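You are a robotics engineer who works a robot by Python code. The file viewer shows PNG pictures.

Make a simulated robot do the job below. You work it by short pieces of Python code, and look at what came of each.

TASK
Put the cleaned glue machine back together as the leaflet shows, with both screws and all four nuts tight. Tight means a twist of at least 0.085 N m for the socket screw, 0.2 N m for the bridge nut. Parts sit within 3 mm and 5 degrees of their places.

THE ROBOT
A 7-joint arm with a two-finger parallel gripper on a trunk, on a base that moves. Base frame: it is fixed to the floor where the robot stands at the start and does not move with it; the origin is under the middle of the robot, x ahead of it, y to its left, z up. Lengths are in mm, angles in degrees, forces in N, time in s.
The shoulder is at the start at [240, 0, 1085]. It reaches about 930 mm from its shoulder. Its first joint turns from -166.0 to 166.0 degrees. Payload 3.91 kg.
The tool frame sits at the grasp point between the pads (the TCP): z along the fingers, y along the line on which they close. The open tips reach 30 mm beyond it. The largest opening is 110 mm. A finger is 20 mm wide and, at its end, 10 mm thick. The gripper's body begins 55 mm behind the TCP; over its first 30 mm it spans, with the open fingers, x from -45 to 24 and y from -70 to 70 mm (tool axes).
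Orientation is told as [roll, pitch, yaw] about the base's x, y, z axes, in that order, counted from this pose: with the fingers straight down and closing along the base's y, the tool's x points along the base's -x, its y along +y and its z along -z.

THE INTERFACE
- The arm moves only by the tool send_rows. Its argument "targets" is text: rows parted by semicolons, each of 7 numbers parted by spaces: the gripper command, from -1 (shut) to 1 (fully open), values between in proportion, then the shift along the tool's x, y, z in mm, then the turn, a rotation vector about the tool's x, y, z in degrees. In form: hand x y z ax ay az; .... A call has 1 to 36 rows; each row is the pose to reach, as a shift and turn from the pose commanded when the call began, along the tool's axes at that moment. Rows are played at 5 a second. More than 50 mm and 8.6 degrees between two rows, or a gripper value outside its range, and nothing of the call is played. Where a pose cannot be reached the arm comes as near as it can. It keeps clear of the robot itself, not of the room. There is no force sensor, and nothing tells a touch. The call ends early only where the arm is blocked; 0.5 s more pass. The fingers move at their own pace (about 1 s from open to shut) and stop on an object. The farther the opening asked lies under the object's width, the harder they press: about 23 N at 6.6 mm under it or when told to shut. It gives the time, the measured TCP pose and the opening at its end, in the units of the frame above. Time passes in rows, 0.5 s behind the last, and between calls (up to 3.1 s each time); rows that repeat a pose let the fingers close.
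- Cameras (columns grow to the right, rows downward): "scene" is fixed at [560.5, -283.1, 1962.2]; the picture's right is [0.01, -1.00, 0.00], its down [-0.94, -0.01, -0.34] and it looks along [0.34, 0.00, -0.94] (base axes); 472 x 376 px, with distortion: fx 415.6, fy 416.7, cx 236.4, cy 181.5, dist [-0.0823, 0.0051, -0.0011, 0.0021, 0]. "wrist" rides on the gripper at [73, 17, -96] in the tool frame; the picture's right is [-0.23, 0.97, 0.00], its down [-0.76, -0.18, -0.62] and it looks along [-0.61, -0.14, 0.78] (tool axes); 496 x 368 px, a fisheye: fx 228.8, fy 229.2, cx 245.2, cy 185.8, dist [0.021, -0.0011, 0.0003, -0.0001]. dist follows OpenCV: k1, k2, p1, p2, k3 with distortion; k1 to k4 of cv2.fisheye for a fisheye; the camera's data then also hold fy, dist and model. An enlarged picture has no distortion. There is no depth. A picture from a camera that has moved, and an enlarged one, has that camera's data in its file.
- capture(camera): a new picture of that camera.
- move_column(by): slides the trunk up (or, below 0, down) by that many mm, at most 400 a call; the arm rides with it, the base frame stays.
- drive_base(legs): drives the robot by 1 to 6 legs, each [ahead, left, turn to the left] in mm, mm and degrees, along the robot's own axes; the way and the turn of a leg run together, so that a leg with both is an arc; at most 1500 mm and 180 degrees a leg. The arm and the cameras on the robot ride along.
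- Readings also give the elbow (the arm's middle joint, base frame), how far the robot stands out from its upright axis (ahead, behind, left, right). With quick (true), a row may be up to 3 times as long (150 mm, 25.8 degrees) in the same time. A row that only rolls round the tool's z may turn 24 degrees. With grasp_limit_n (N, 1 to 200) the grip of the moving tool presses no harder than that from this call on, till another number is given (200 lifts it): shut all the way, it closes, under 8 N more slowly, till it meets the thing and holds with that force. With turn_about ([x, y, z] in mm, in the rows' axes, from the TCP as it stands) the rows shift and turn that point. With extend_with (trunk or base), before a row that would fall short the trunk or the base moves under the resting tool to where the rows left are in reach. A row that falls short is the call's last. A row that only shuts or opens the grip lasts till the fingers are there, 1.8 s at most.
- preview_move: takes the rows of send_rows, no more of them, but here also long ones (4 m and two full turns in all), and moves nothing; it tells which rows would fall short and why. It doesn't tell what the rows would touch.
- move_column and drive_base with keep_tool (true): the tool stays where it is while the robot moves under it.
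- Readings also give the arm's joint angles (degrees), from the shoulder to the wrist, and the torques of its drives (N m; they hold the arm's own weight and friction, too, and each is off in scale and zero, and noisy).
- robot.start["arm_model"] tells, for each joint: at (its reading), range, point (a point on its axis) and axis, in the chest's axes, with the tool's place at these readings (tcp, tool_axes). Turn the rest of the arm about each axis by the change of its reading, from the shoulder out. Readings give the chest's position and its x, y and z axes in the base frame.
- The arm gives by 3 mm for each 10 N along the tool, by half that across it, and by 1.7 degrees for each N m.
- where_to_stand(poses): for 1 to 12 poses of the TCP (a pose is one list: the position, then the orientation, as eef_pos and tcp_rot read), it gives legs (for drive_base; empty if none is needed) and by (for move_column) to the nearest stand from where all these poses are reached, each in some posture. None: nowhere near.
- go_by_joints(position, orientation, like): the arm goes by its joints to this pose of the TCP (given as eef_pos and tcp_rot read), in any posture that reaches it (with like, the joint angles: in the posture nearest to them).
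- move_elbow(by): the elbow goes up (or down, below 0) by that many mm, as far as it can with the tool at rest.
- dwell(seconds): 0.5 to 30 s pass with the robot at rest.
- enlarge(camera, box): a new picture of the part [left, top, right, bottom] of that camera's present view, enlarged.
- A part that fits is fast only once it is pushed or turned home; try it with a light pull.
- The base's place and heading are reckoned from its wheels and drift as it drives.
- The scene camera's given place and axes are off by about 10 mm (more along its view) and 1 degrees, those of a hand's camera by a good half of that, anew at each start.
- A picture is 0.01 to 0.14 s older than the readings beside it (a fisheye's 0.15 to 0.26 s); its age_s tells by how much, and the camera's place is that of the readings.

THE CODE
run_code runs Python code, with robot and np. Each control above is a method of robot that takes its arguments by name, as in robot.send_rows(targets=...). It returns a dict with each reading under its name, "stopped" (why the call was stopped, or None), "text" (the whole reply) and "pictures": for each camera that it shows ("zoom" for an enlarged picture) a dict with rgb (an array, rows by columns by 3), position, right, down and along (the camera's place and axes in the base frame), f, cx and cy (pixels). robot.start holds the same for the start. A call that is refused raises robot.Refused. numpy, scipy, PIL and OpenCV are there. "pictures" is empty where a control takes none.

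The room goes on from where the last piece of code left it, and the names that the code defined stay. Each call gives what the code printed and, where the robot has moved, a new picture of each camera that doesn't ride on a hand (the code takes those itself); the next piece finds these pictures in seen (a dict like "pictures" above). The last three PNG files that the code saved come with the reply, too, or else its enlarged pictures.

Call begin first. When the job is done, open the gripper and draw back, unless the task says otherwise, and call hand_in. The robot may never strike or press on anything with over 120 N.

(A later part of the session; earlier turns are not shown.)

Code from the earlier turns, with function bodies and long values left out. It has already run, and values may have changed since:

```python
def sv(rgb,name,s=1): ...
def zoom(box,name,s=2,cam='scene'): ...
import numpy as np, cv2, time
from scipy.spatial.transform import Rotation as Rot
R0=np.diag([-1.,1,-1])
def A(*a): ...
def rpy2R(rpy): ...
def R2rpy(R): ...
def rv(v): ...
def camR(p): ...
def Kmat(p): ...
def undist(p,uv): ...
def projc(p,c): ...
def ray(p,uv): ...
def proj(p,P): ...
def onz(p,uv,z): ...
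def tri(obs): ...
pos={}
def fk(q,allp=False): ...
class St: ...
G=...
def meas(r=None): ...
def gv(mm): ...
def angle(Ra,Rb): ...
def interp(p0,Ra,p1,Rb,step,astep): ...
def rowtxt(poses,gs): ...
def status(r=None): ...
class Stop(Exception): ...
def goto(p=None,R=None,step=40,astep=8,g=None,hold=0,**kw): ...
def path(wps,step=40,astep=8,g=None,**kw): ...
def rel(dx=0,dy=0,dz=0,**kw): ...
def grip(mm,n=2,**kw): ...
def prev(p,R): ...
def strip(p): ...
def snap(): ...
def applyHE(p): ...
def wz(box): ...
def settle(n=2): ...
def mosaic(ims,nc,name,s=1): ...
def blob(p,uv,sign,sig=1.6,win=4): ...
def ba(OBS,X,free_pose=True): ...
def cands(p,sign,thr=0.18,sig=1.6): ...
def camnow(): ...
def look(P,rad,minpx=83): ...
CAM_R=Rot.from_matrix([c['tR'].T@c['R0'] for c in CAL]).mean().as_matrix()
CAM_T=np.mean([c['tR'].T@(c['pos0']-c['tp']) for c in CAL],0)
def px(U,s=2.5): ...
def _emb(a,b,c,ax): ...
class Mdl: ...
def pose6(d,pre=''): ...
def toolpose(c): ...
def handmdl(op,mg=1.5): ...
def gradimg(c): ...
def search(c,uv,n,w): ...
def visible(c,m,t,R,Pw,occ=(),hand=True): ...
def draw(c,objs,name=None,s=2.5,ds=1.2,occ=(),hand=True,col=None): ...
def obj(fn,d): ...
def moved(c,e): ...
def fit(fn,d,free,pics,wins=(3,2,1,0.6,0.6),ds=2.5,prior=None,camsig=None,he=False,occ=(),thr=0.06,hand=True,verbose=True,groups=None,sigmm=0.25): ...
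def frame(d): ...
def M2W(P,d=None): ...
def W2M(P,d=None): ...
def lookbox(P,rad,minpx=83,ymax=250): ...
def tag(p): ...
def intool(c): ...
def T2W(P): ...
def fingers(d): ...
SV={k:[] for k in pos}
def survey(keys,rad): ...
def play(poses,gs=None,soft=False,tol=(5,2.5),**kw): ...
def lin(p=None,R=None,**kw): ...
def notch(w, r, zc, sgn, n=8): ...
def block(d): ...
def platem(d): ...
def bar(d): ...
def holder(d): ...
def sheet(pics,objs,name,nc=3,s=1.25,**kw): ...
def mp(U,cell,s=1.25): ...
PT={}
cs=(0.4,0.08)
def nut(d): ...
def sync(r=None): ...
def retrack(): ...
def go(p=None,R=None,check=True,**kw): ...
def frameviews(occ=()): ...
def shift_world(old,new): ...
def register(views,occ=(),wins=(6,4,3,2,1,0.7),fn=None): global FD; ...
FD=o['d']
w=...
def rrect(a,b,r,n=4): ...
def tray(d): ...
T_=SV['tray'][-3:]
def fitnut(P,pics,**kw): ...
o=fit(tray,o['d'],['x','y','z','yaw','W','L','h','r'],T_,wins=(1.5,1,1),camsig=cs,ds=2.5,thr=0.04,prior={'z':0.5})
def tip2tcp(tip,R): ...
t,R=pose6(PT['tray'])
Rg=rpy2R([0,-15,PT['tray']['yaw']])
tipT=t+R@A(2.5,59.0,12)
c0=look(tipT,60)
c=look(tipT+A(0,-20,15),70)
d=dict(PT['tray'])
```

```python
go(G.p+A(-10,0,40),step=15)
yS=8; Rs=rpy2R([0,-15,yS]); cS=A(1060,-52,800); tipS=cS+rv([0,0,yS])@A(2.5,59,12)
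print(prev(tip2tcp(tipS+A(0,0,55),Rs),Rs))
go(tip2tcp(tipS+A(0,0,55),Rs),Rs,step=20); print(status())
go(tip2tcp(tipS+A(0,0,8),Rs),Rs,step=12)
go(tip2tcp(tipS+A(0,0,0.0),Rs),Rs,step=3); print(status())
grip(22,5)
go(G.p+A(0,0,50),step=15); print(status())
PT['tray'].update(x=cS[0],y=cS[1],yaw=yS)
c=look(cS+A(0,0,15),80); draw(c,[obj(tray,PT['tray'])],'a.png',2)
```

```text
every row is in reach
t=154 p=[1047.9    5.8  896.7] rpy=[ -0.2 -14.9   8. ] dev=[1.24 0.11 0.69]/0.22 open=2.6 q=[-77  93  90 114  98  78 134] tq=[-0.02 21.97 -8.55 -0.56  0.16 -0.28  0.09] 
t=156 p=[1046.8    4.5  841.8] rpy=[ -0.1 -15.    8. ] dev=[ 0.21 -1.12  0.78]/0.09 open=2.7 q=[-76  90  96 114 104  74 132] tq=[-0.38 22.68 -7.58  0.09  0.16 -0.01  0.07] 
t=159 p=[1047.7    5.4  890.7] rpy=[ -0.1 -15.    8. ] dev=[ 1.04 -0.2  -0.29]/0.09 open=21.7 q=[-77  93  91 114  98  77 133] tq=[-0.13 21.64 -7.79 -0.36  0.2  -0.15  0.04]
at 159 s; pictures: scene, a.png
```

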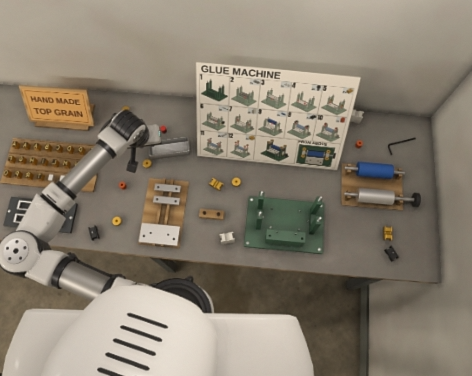

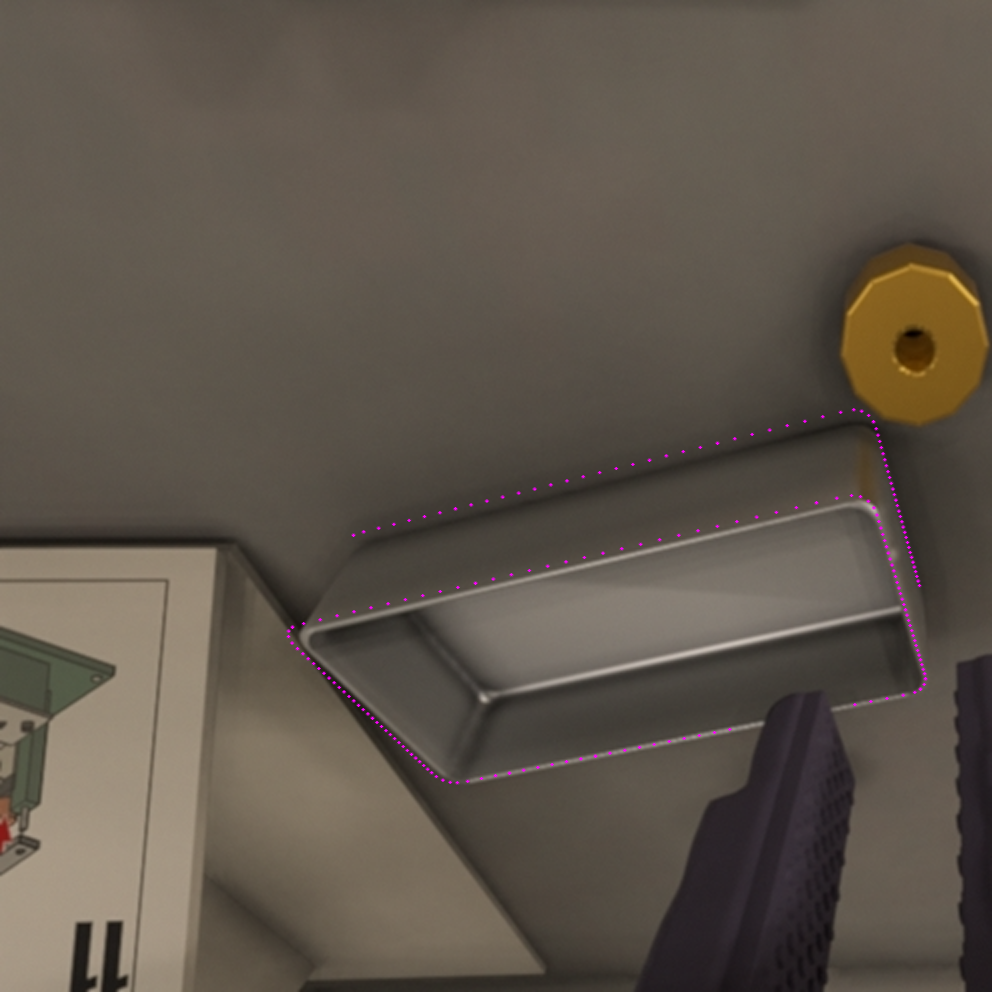

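```python
w_old=w
go([1060,20,950],[0,-10,20]); go([1090,50,1010],[0,-10,45]); w2=snap(); sv(w2['rgb'],'a.png',2)
go([1120,60,1000],[0,-15,10]); w3=snap(); sv(w3['rgb'],'b.png',2); print(status())
```

```text
t=164 p=[1120.4   59.4  998.8] rpy=[ -0.1 -14.9   9.7] dev=[ 0.35 -0.56 -1.13]/0.34 open=21.7 q=[-69  99  82  92  88  85 146] tq=[-0.43 25.51 -8.16 -0.72  0.15 -0.15  0.03]
at 164 s; pictures: scene, a.png, b.png
```

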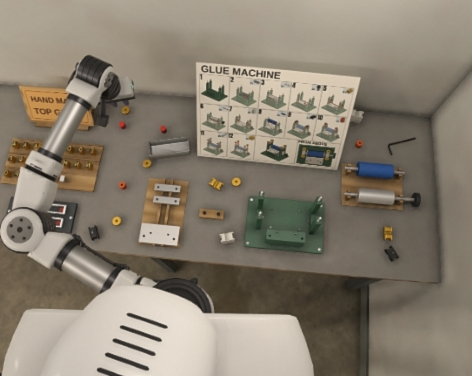

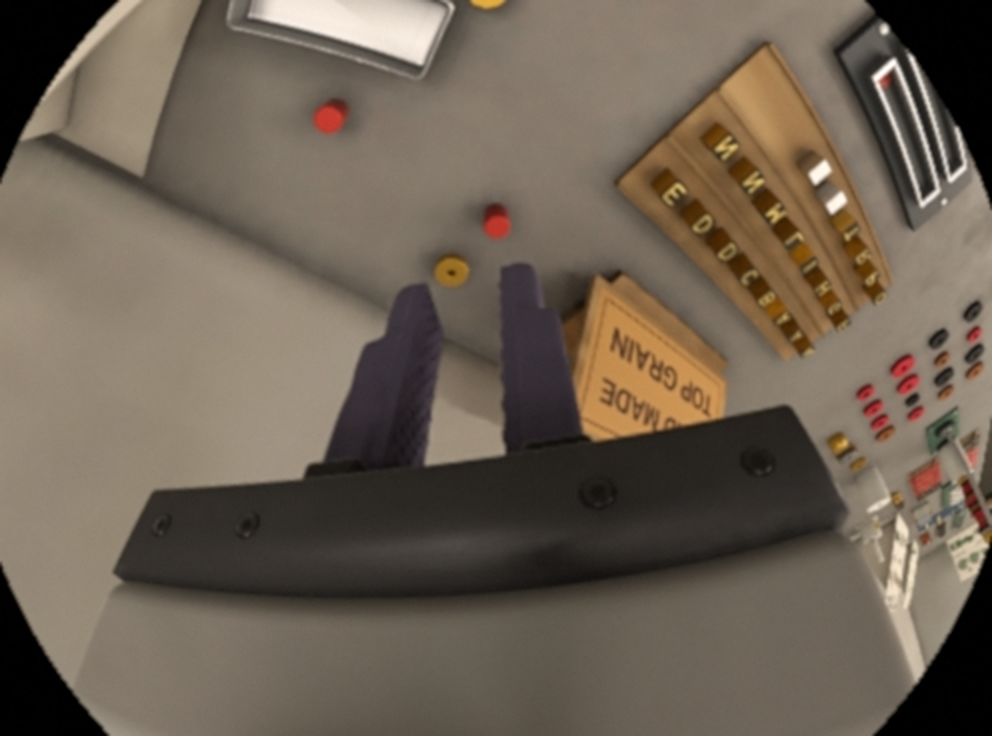

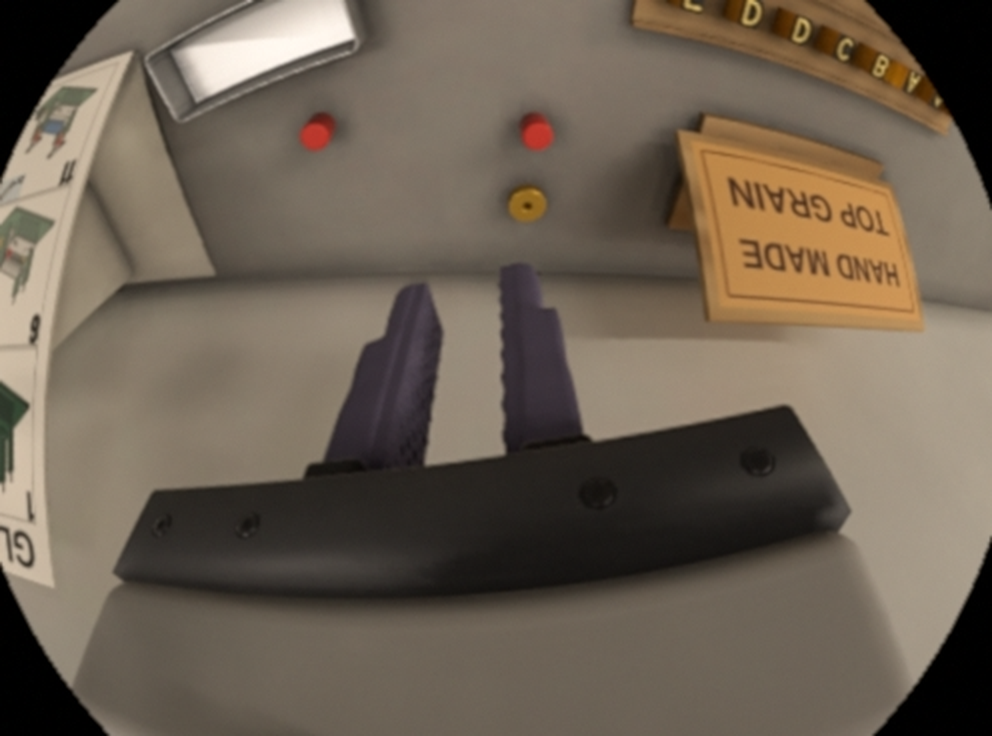

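```python
b,e=tri([(w_old,(703/2,209/2)),(w2,(598/2,276/2)),(w3,(679/2,131/2))]); print(b,e)
d=ray(w3,(708/2,319/2))[0]
for z in (880,900,920,940): print(onz(w3,(708/2,319/2),z))
print('leaf top',[onz(w3,(53/2,586/2),z) for z in (1030,1050,1075)])
n=PT['nutA']; Rg=rpy2R([0,-6,n['yaw']]); tipN=A(n['x']+0.8,n['y'],803.5)
print(prev(tip2tcp(tipN,Rg),Rg))
```

```text
[1136.55  192.15  817.27] [0.29 0.28 0.36]
[1244.06  217.28  880.  ]
[1221.76  201.85  900.  ]
[1199.45  186.42  920.  ]
[1177.14  170.98  940.  ]
leaf top [array([1743.36, -893.52, 1030.  ]), array([1428.75, -472.62, 1050.  ]), array([1035.49,   53.5 , 1075.  ])]
every row is in reach
at 164 s; pictures: scene
```

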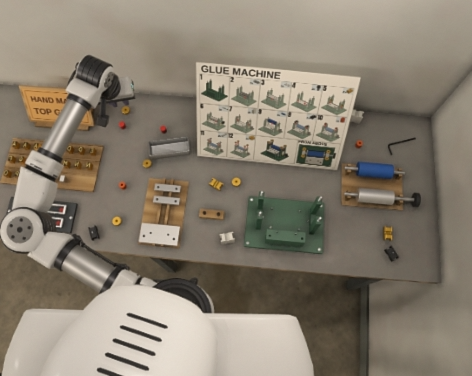

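```python
grip(38,4)
go(tip2tcp(tipN+A(-25,-8,130),Rg),Rg); go(tip2tcp(tipN+A(0,0,35),Rg),Rg,step=25); print(status())
c=look(A(n['x'],n['y'],810),25); o=fit(nut,n,['x','y','yaw'],[c],wins=(2,1,.6),ds=1.5)
go(tip2tcp(tipN,Rg),Rg,step=10); grip(0,6); print(status())
c1=look(T2W([0,0,25]),25)
go(G.p+A(0,0,40),step=15); go(G.p+A(-40,-15,70),step=25); print(status())
c2=look(T2W([0,0,25]),25)
mosaic([draw(c,[obj(nut,o['d'])],None,1.25),draw(c1,[obj(nut,n)],None,1.25),draw(c2,[],None,1.25)],3,'a.png')
```

```text
t=168 p=[1193.8   97.4  869.1] rpy=[ 0.3 -5.9  2.9] dev=[ 0.87 -0.4   0.71]/0.33 open=37.6 q=[-54  90  92  62  90  82 168] tq=[-0.56 32.78 -6.77  0.16  0.06 -0.05  0.02] 
x=1194.74(0.08) y=98.29(0.07) yaw=3.03(1.75) | med 0.03 inl 1.00 n [92]
t=171 p=[1193.6   98.6  834.3] rpy=[ 0.3 -5.9  2.9] dev=[0.69 0.74 0.9 ]/0.33 open=23.0 q=[-54  87  94  62  92  80 168] tq=[ 0.08 31.67 -6.46 -0.19  0.   -0.09  0.1 ] 
t=174 p=[1154.    83.2  944.5] rpy=[ 0.3 -5.9  2.9] dev=[1.02 0.36 1.  ]/0.31 open=23.0 q=[-61  96  87  75  87  88 162] tq=[-0.23 29.2  -7.52 -0.64  0.09 -0.14  0.03]
at 174 s; pictures: scene, a.png
```

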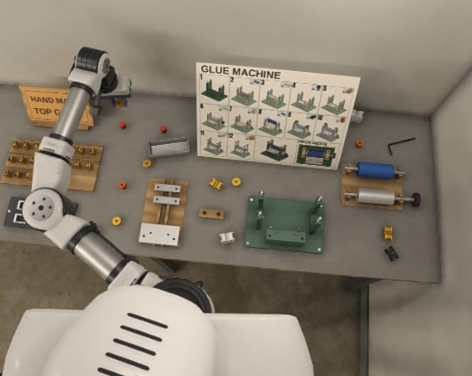

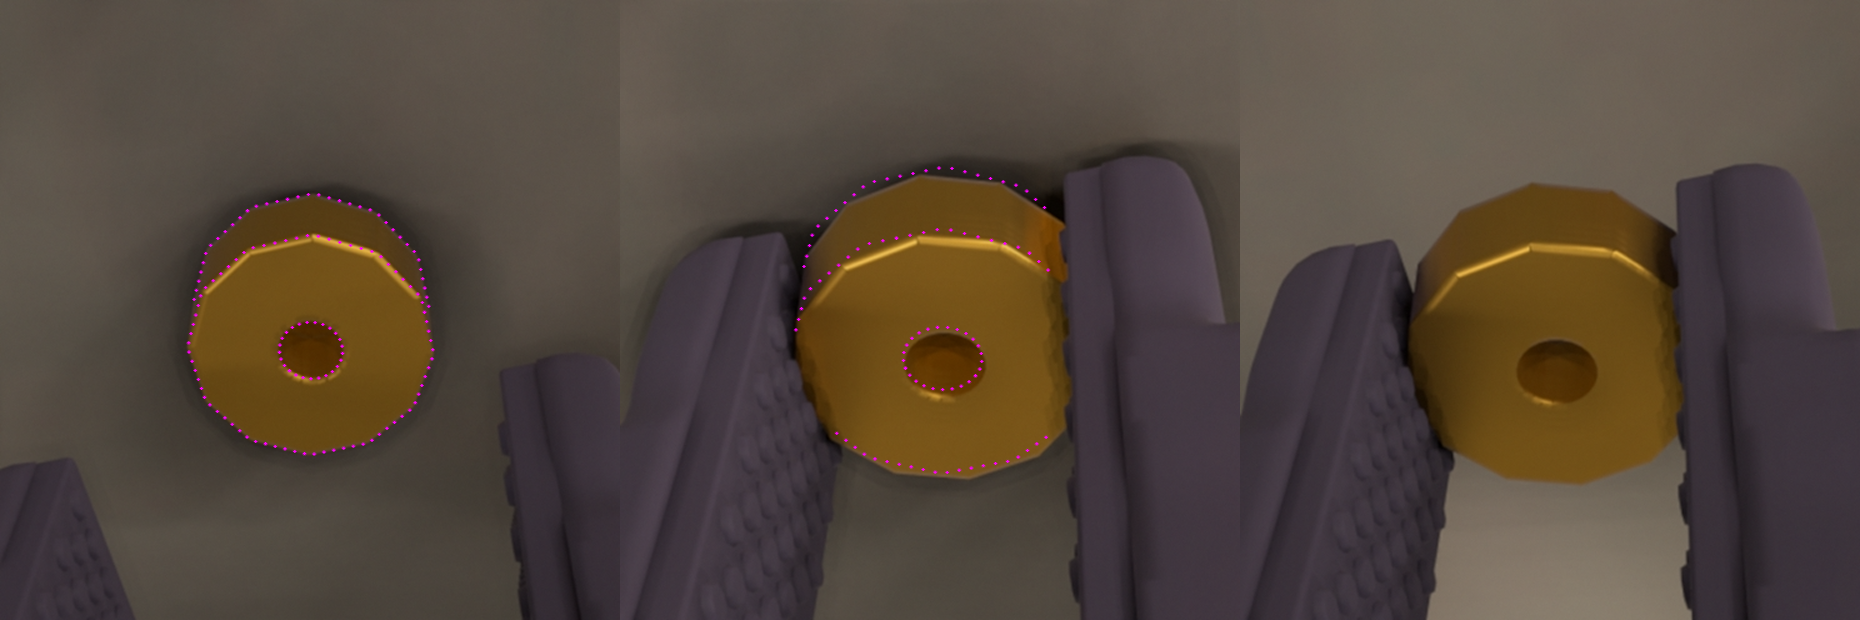

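```python
Rs=rpy2R([0,-6,25]); tipS=A(888,58,803.6)
go(tip2tcp(tipS+A(0,0,90),Rs),Rs); print(status())
c=look(tipS,70); 
go(tip2tcp(tipS+A(0,0,8),Rs),Rs,step=20); go(tip2tcp(tipS,Rs),Rs,step=3); print(status()); grip(36,4); go(G.p+A(0,0,90),step=20); grip(100,5)
pos['nutA']=A(887,58,813); SV['nutA']=[]; SV['sprL']=[]; SV['nutB']=[]
go([880,90,920],20); survey(['nutA','nutC','sprL','blkL'],[25,25,25,30])
go([860,100,920],100); survey(['nutA','nutC','sprL','blkL'],[25,25,25,30])
go([830,100,920],170); survey(['nutA','nutC','blkL'],[25,25,30])
go([950,50,920],170); survey(['sprL','nutB'],[25,25]); print(status())
mosaic([c['rgb'] for k in ['blkL','sprL','nutA','nutC'] for c in SV[k][-3:]],3,'a.png',1.0)
```

```text
t=176 p=[887.5  57.4 923.9] rpy=[ 0.2 -5.8 24.8] dev=[2.25 0.67 0.41]/0.32 open=23.0 q=[-100   96   85  131   87   87  124] tq=[ 0.07 19.4  -6.83 -0.73  0.09 -0.1   0.12] 
t=179 p=[885.   57.  834.9] rpy=[ 0.  -6.2 24.7] dev=[-0.16  0.28  1.41]/0.35 open=23.0 q=[-100   89   98  131  102   81  123] tq=[-0.15 19.93 -6.73  0.11  0.06  0.01  0.06] 
t=192 p=[950.2  49.9 918.8] rpy=[  0.1   0.2 170. ] dev=[ 0.19 -0.1  -1.15]/0.22 open=99.8 q=[-87 105  92 117  78  81 -19] tq=[-0.72 19.9  -7.6  -0.96  0.07 -0.03  0.09]
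at 192 s; pictures: scene, a.png
```

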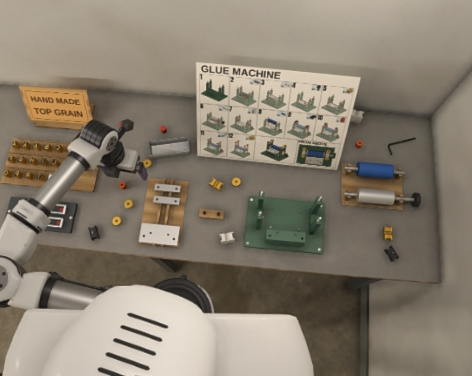

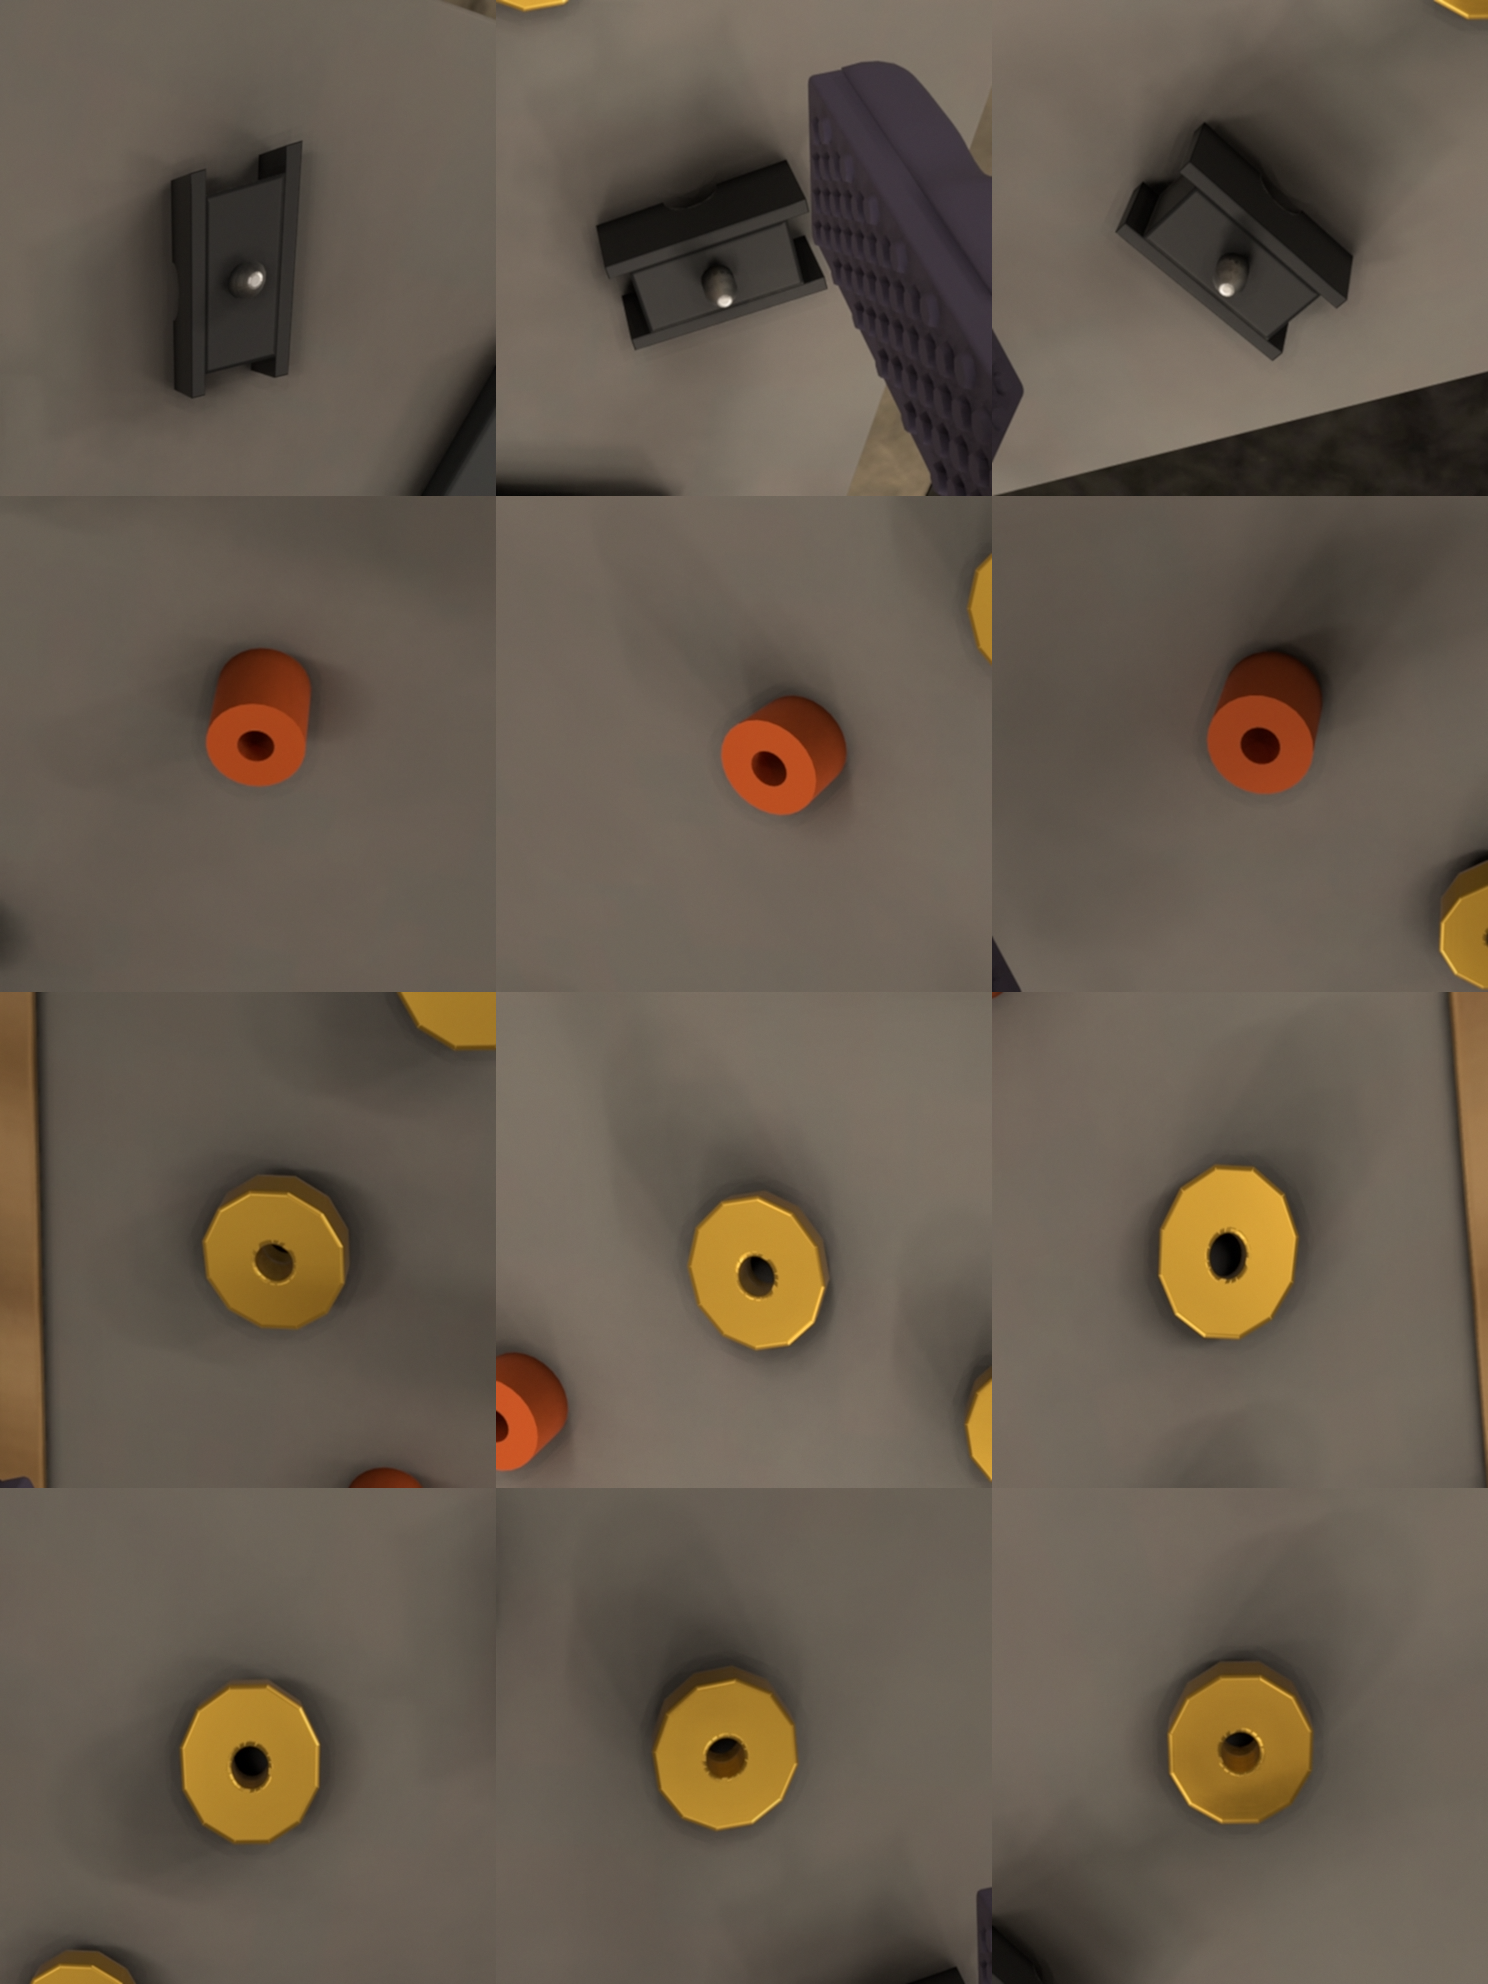

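```python
def m1(U,cell): return np.array(U,float)-A(cell[0]*496,cell[1]*496)
def tri3(k,Us,row): return tri([(c,m1(U,(i,row))) for i,(c,U) in enumerate(zip(SV[k][-3:],Us))])
def spring(d):
    m=Mdl(); m.cyl(0,0,d['R'],0,d['h']); m.circ(0,0,d['h'],d['r']); return m
P,e=tri3('blkL',[(255,279),(724,300),(1226,289)],0); print(P,e)
a,e=tri3('blkL',[(191,171),(808,211),(1339,307)],0); print(a,e)
b,e=tri3('blkL',[(193,398),(612,279),(1273,360)],0); print(b,e)
B_=SV['blkL'][-3:]
for i,U in [(0,(191,171)),(0,(193,398)),(0,(302,141)),(0,(288,375))]: print(onz(B_[i],m1(U,(i,0)),816))
a=onz(B_[0],(191,171),816); b=onz(B_[0],(193,398),816); yw=np.degrees(np.arctan2(*(a-b)[[1,0]]))
d=dict(x=P[0],y=P[1],z=800,yaw=yw,h=15.7,L=38,l=30.2,W=20.7,w=14.7,gb=5.3,db=5.3,gt=5.3,dt=0,ph=P[2]-815.7,pr=2.5,pt=1.2)
o=fit(block,d,['x','y','yaw','h','ph'],B_,wins=(3,2,1.5,1,.6),camsig=cs,ds=1.5,sigmm=.15,thr=0.04)
o=fit(block,o['d'],['x','y','yaw','h','ph','L','l','W','w','pr','pt'],B_,wins=(1,.6,.6),camsig=cs,ds=1.5,sigmm=.15,thr=0.04); PT['blkL']=o['d']; ims=[draw(c,[obj(block,o['d'])],None,1.25) for c in o['cams']]
P,e=tri3('sprL',[(255,745),(769,768),(1260,745)],1); print(P,e)
o=fit(spring,dict(x=P[0],y=P[1],z=800,yaw=0,h=P[2]-800,R=8,r=3),['x','y','h','R','r'],SV['sprL'],wins=(2,1,.6,.6),camsig=cs,ds=1.5,sigmm=.15); PT['sprL']=o['d']; ims+=[draw(c,[obj(spring,o['d'])],None,1.25) for c in o['cams']]
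P,e=tri3('nutA',[(274,1263),(756,1277),(1227,1256)],2); print(P,e); PT['nutA']=fitnut([P[0],P[1],813.3],SV['nutA'])['d']
P,e=tri3('nutC',[(251,1767),(726,1757),(1240,1752)],3); print(P,e); PT['nutC']=fitnut([P[0],P[1],813.3],SV['nutC'])['d']
mosaic(ims,3,'a.png'); sv(SV['nutB'][-1]['rgb'],'b.png')
```

```text
[799.75 152.74 822.16] [0.21 0.4  0.52]
[785.92 136.46 818.08] [0.93 0.76 0.61]
[819.5  126.79 872.15] [ 5.89 11.68  7.01]
[785.23 136.14 816.  ]
[821.13 149.51 816.  ]
[778.49 155.55 816.  ]
[814.27 168.7  816.  ]
x=800.12(0.25) y=152.18(0.26) yaw=-159.93(0.09) h=16.03(0.09) ph=8.10(0.13) | med 0.06 inl 0.92 n [171, 154, 201]
x=800.21(0.26) y=151.96(0.28) yaw=-159.94(0.08) h=16.19(0.10) ph=7.95(0.12) L=38.00(0.06) l=30.07(0.08) W=20.52(0.05) w=14.96(0.10) pr=3.01(0.06) pt=1.31(0.04) | med 0.03 inl 0.95 n [184, 159, 209]
[942.93  81.41 819.12] [0.29 0.42 0.18]
x=942.88(0.27) y=81.41(0.26) h=19.47(0.12) R=8.99(0.02) r=3.28(0.04) | med 0.03 inl 0.98 n [117, 116, 117]
[887.24  58.08 812.68] [0.36 0.3  0.65]
{'x': np.float64(887.04), 'y': np.float64(58.04), 'z': np.float64(813.41), 'yaw': np.float64(5.1)} 0.8360655737704918 0.06329705443363381
[835.66  87.9  812.2 ] [0.37 0.31 0.66]
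{'x': np.float64(835.83), 'y': np.float64(87.7), 'z': np.float64(813.23), 'yaw': np.float64(8.33)} 0.7003891050583657 0.07806785275612119
at 192 s; pictures: a.png, b.png
```

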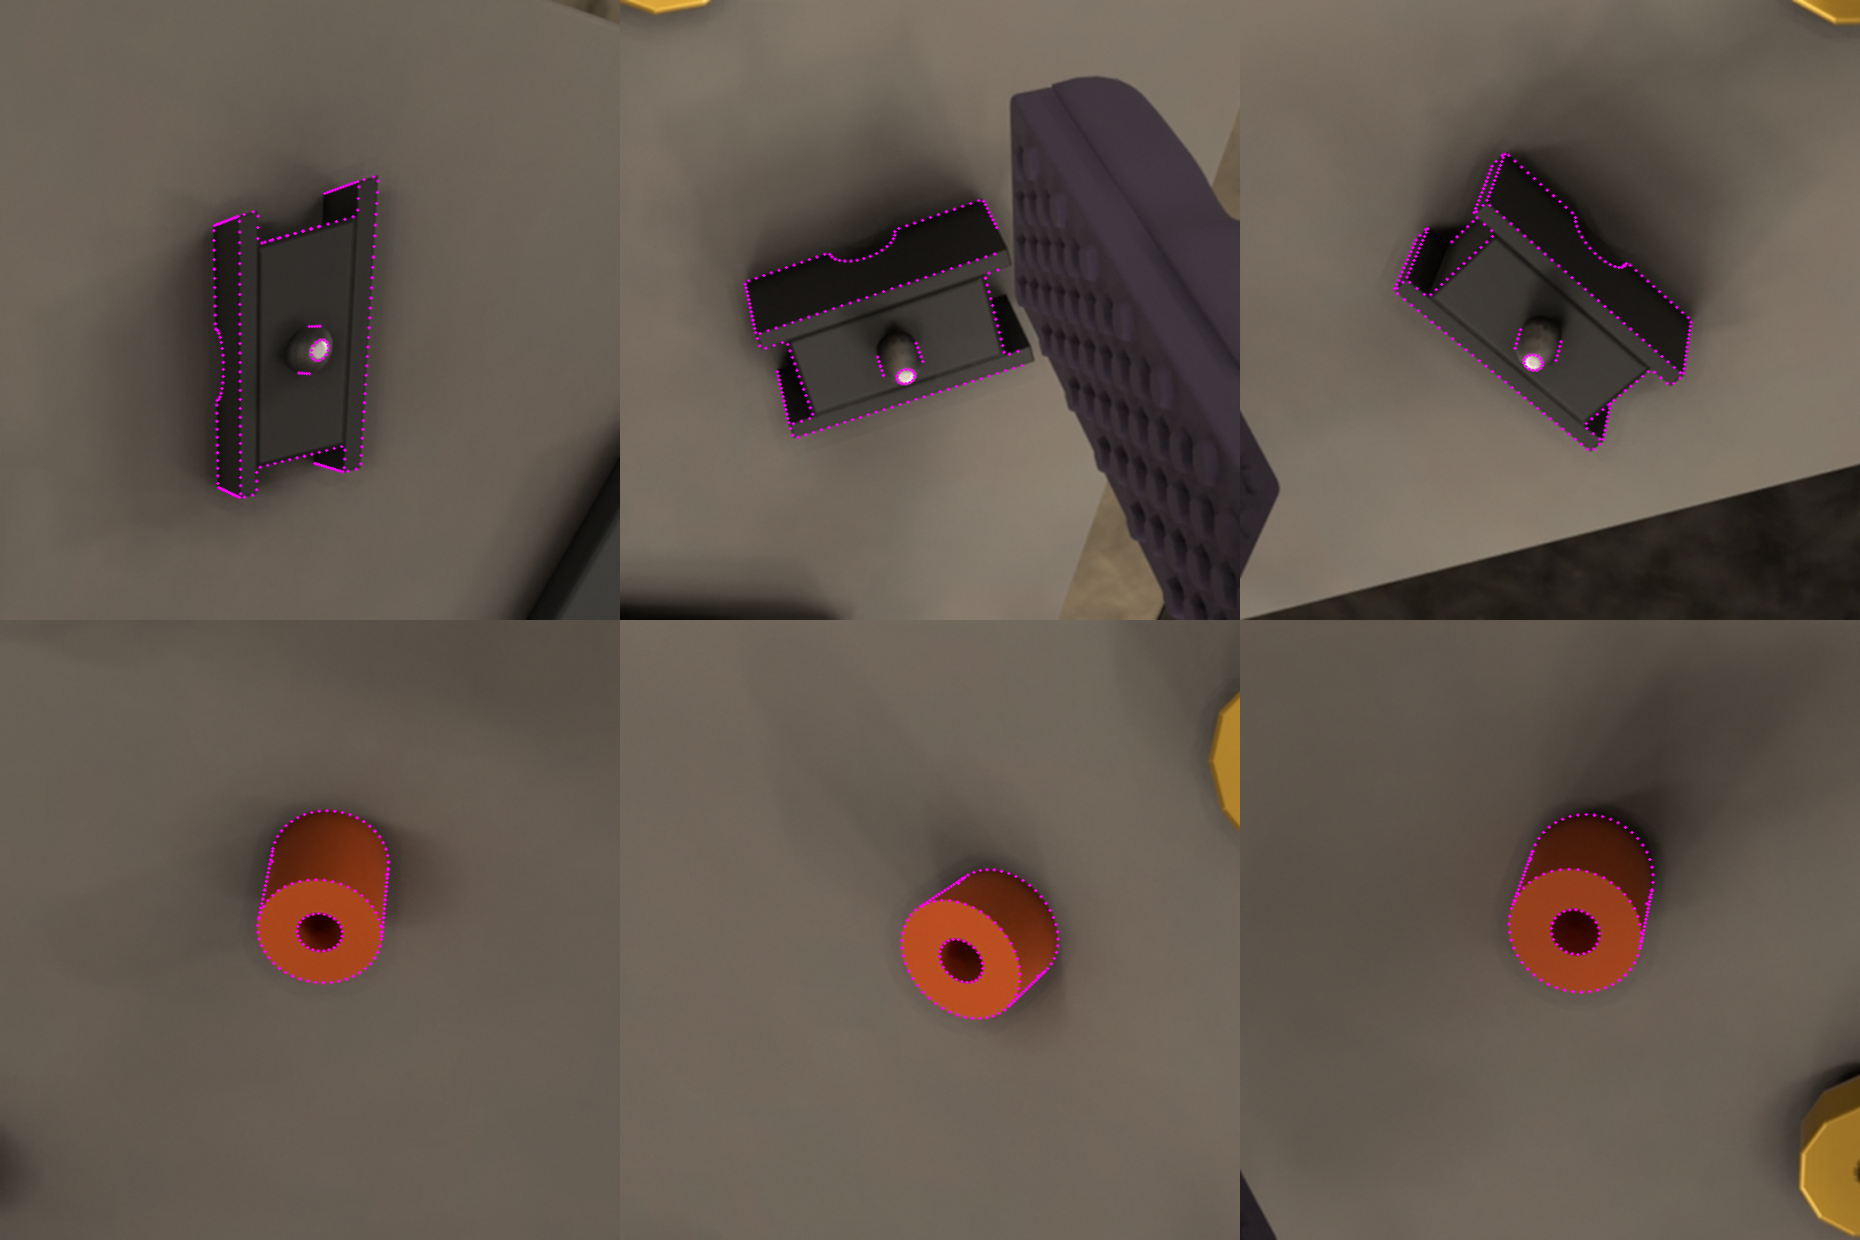

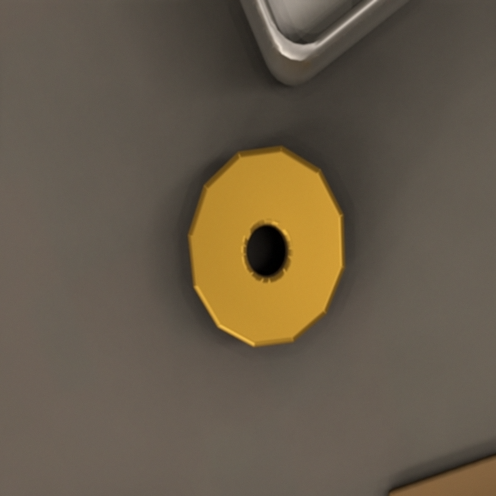

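```python
PT['nutB']=fitnut(list(onz(SV['nutB'][-1],(267,250),813.3)),SV['nutB'])['d']
PT['tray'].update(W=46.6,L=119.3,h=31.3)
go([1030,-30,960],130); c1=look([1060,-52,815],75)
go([1075,-45,900],98); grip(24,5); c2=look([1060,-52,815],75); print(status())
o=fit(tray,PT['tray'],['x','y','yaw'],[c1,c2],wins=(3,2,1.5,1),camsig=cs,ds=2.5,thr=0.04); PT['tray']=o['d']
sheet(o['cams'],[obj(tray,o['d'])],'a.png',nc=2,s=1.7,ds=2)
```

```text
{'x': np.float64(1013.62), 'y': np.float64(14.21), 'z': np.float64(813.4), 'yaw': np.float64(13.43)} 0.8235294117647058 0.0613013301491256
t=197 p=[1075.6  -43.5  899.4] rpy=[ 0.1  0.1 97.8] dev=[ 0.58  1.46 -0.58]/0.25 open=24.5 q=[-62  98  94 100  82  85  45] tq=[-0.11 24.38 -7.73 -0.81 -0.01  0.    0.07] 
x=1061.40(0.30) y=-51.03(0.31) yaw=7.99(0.09) | med 0.12 inl 0.91 n [106, 98]
at 197 s; pictures: scene, a.png
```

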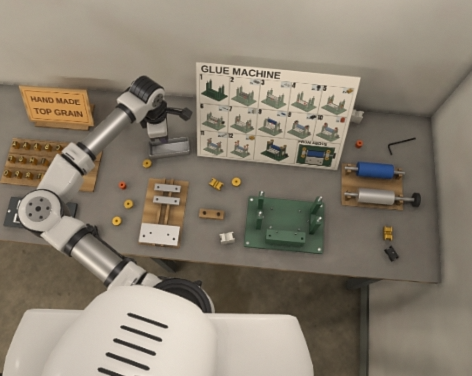

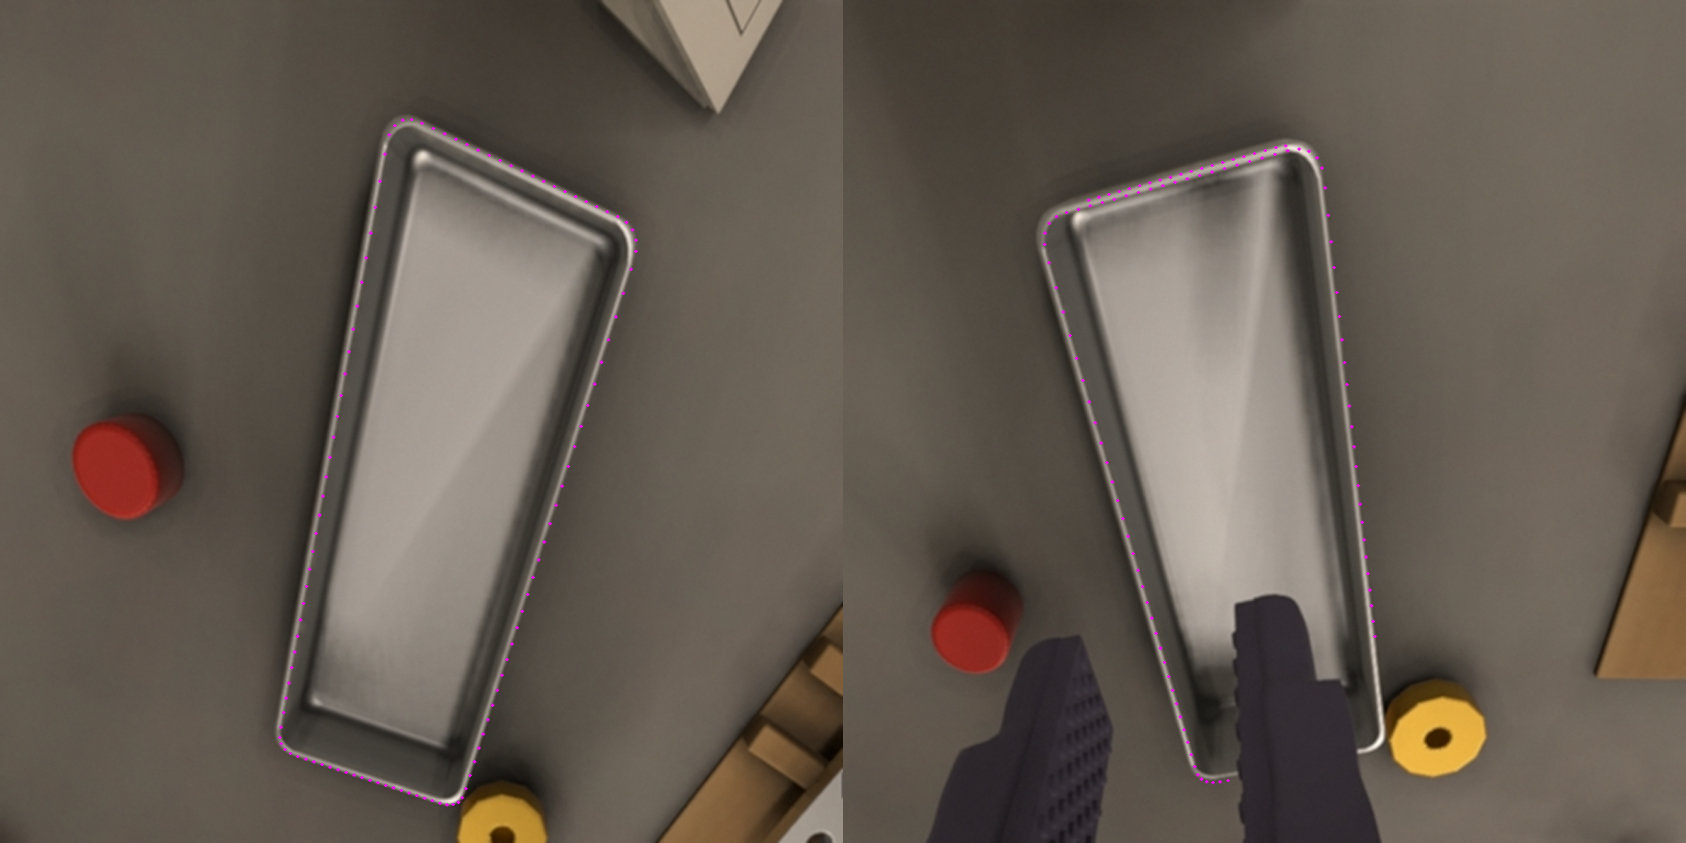

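```python
def tray(d):
    m=Mdl()
    for k,(w_,r_) in enumerate([(0,d['r']),(d['t'],d['r']-d['t'])]):
        p=np.array(rrect(d['W']/2-w_,d['L']/2-w_,r_,3)); P=np.c_[p,np.full(len(p),d['h'])]
        for i in range(len(p)): m.line(P[i],P[(i+1)%len(p)])
    m.box(-d['W']/2+1,d['W']/2-1,-d['L']/2+1,d['L']/2-1,0,d['h']-1,edges=False)
    return m
best=None
for dx in (0,0.7,1.4):
  for dy in (-0.7,0):
    d=dict(PT['tray']); d.update(W=48,L=120,t=1.6,r=5,h=31); d['x']+=dx; d['y']+=dy
    o=fit(tray,d,['x','y','yaw','W','L','t','h'],[c1,c2],wins=(1,.7,.6,.6),camsig=cs,ds=2.5,thr=0.04,sigmm=0.15)
    if best is None or o['inl']>best['inl']: best=o
o=best
sheet(o['cams'],[obj(tray,o['d'])],'a.png',nc=2,s=1.9,ds=2)
```

```text
x=1061.55(0.30) y=-50.57(0.61) yaw=7.99(0.07) W=48.25(0.46) L=121.24(1.11) t=1.06(0.04) h=27.30(1.88) | med 0.06 inl 0.87 n [155, 160]
x=1061.45(0.30) y=-50.49(0.62) yaw=7.99(0.07) W=47.90(0.46) L=120.44(1.13) t=1.08(0.04) h=28.84(1.90) | med 0.06 inl 0.84 n [153, 156]
x=1062.04(0.30) y=-50.80(0.60) yaw=7.96(0.07) W=47.99(0.45) L=121.57(1.11) t=1.10(0.03) h=28.64(1.86) | med 0.06 inl 0.88 n [194, 159]
x=1061.97(0.30) y=-50.45(0.60) yaw=7.95(0.07) W=47.91(0.45) L=120.35(1.10) t=1.11(0.03) h=29.01(1.86) | med 0.07 inl 0.91 n [204, 156]
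x=1062.62(0.30) y=-50.83(0.62) yaw=7.93(0.07) W=47.97(0.46) L=121.37(1.14) t=1.17(0.04) h=29.21(1.92) | med 0.05 inl 0.78 n [200, 123]
x=1062.64(0.30) y=-50.57(0.61) yaw=7.91(0.07) W=48.21(0.45) L=120.92(1.12) t=1.14(0.04) h=28.03(1.89) | med 0.06 inl 0.82 n [204, 126]
at 197 s; pictures: a.png
```

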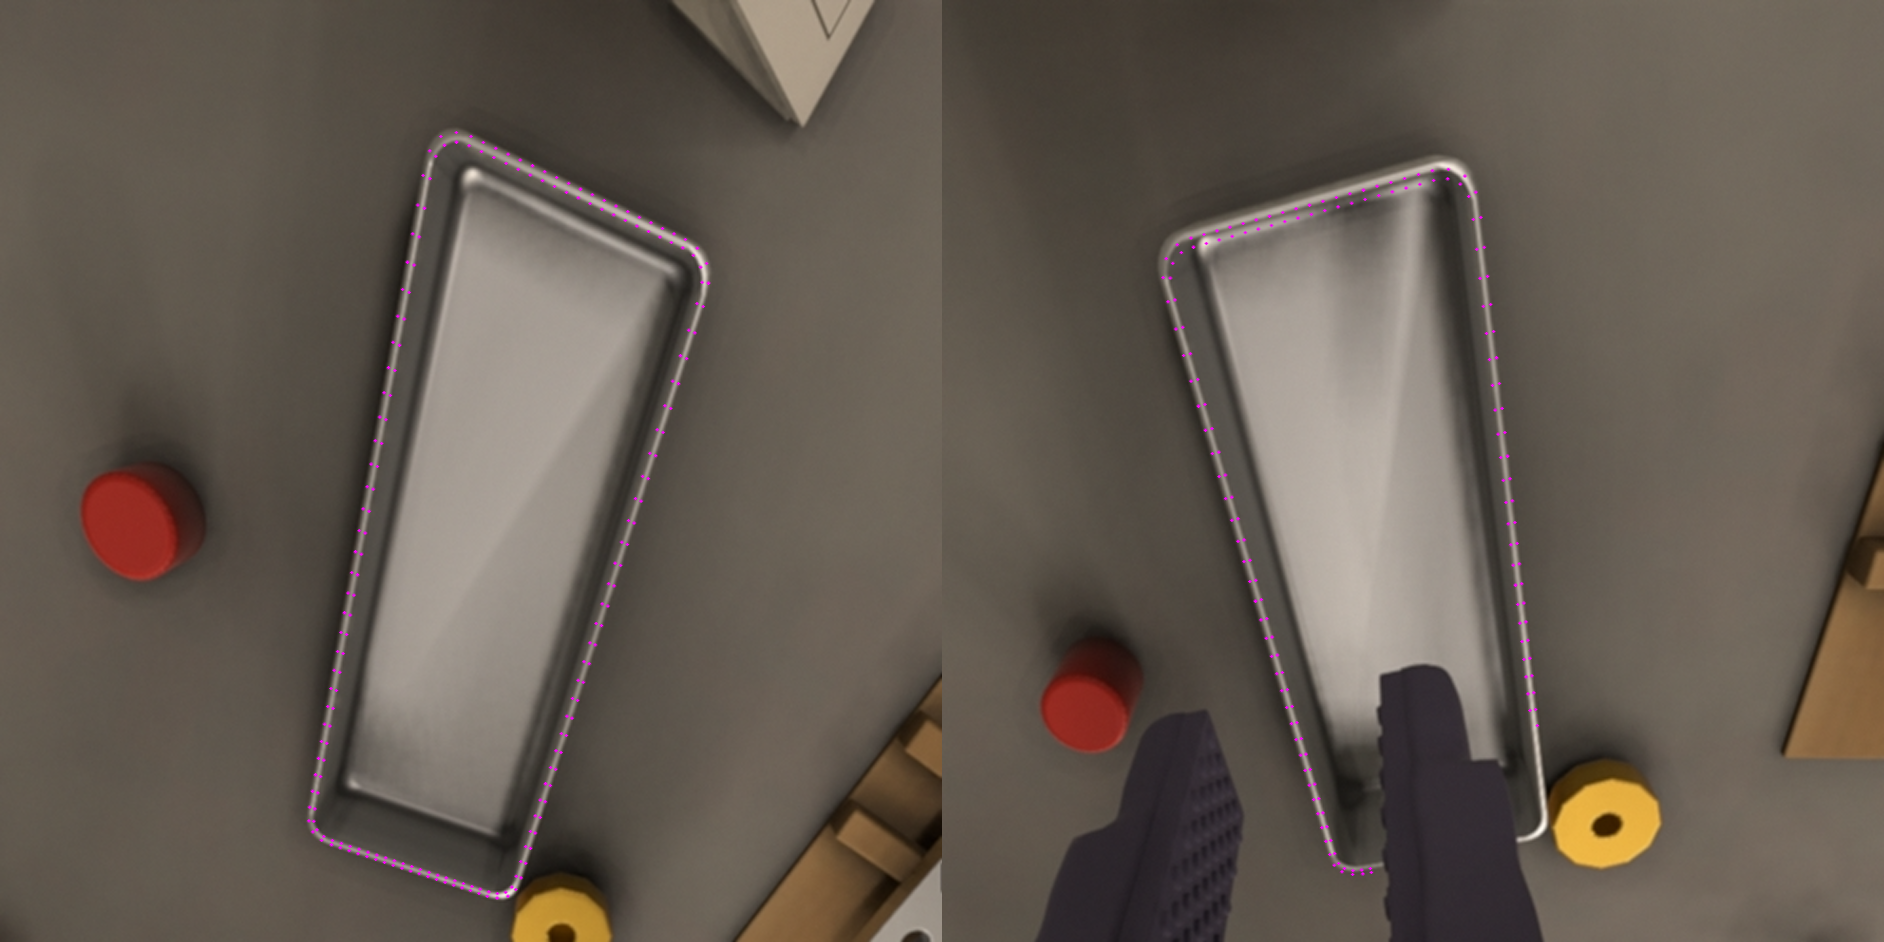

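```python
PT['tray']=dict(x=1062.0,y=-51.0,z=800,yaw=7.95,W=48,L=120.5,t=1.3,r=5,h=30)
t,R=pose6(PT['tray']); Rg=rpy2R([0,0,PT['tray']['yaw']+90]); tip=t+R@A(23.2,5,14)
grip(20,3)
go(tip2tcp(tip+A(0,0,25),Rg),Rg); go(tip2tcp(tip,Rg),Rg,step=8); grip(0,6); print(status())
go(G.p+A(0,0,20),step=8); go(G.p+A(-30,0,110),step=25); print(status())
lib10=r'''
def rel_pose(t,R,tp,tR):
    tt=tR.T@(t-tp); e=Rot.from_matrix(tR.T@R).as_euler('xyz',degrees=True); return dict(x=tt[0],y=tt[1],z=tt[2],rx=e[0],ry=e[1],yaw=e[2])
def upcam(c):
    """picture with its camera told in the 'hand frame': the tool frame turned so that z is up and it equals the base axes at yaw 0"""
    o=dict(c); o.pop('piv',None); o.pop('tp',None); o['R0']=R0@CAM_R; o['pos0']=R0@CAM_T; applyHE(o); return o
def to_hand(d,tp,tR):
    t,R=pose6(d); return {**d,**rel_pose(t,R,tp,tR@R0)}
def from_hand(dh,tp,tR):
    t,R=pose6(dh); Rh=tR@R0; e=Rot.from_matrix(Rh@R).as_euler('xyz',degrees=True); p=tp+Rh@t
    return {**dh,'x':p[0],'y':p[1],'z':p[2],'rx':e[0],'ry':e[1],'yaw':e[2]}
def tool_for(dh,d):
    """tool pose that puts the held part dh at pose d"""
    th,Rh=pose6(dh); t,R=pose6(d); Rhand=R@Rh.T; return t-Rhand@th,Rhand@R0
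def inM(x,y,z,yaw=0,rx=0,ry=0):
    p=M2W([x,y,z]); return dict(x=p[0],y=p[1],z=p[2],yaw=FD['yaw']+yaw,rx=rx,ry=ry)
def relM(d):
    t,R=pose6(d); o=rel_pose(t,R,*pose6(FD)); return A(*[o[k] for k in ('x','y','z','rx','ry','yaw')])
def fmt(d): return ' '.join('%s=%.2f'%(k,d[k]) for k in ('x','y','z','rx','ry','yaw') if k in d)
'''
exec(lib10); open('lib10.py','w').write(lib10)
dh=to_hand(PT['tray'],tip2tcp(tip,Rg),Rg); print(fmt(dh))
t,R=pose6(from_hand(dh,G.p,G.R)); c=look([t+R@A(0,s*60,30) for s in (1,-1)],30)
def tray2(d):
    m=tray(d); p=np.array(rrect(d['W']/2,d['L']/2,d['r'],3)); m.prism(p,'z',1,d['h']-1,sharp=[0]*len(p),ends=(1,0)); return m
o=fit(tray,dh,['x','y','z','rx','ry','yaw'],[upcam(c)],wins=(2,1.5,1,.7,.6),ds=2,thr=0.04,sigmm=.15,prior={'z':0.5,'x':1,'y':.5,'rx':1.5,'ry':1.5})
mosaic([draw(upcam(c),[obj(tray,dh)],None,1.9),draw(upcam(c),[obj(tray,o['d'])],None,1.9)],2,'a.png')
```

```text
t=203 p=[1084.8  -41.8  845.3] rpy=[ 0.   0.1 97.9] dev=[0.5  1.02 1.27]/0.11 open=2.8 q=[-60  94  98  97  87  81  46] tq=[ 0.22 25.49 -7.9  -0.54 -0.05  0.03  0.08] 
t=206 p=[1053.   -44.4  976.4] rpy=[-0.1  0.  97.8] dev=[-1.28 -1.61  2.29]/0.17 open=2.8 q=[-66 104  87 102  76  90  45] tq=[ 0.08 23.38 -8.2  -1.41  0.04 -0.04  0.09] 
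x=-5.00 y=23.20 z=-44.00 rx=0.00 ry=0.00 yaw=-90.00
x=-5.00(0.26) y=22.94(0.39) z=-44.69(0.30) rx=0.62(0.49) ry=1.34(0.88) yaw=-90.06(0.10) | med 0.08 inl 0.85 n [134]
at 206 s; pictures: scene, a.png
```

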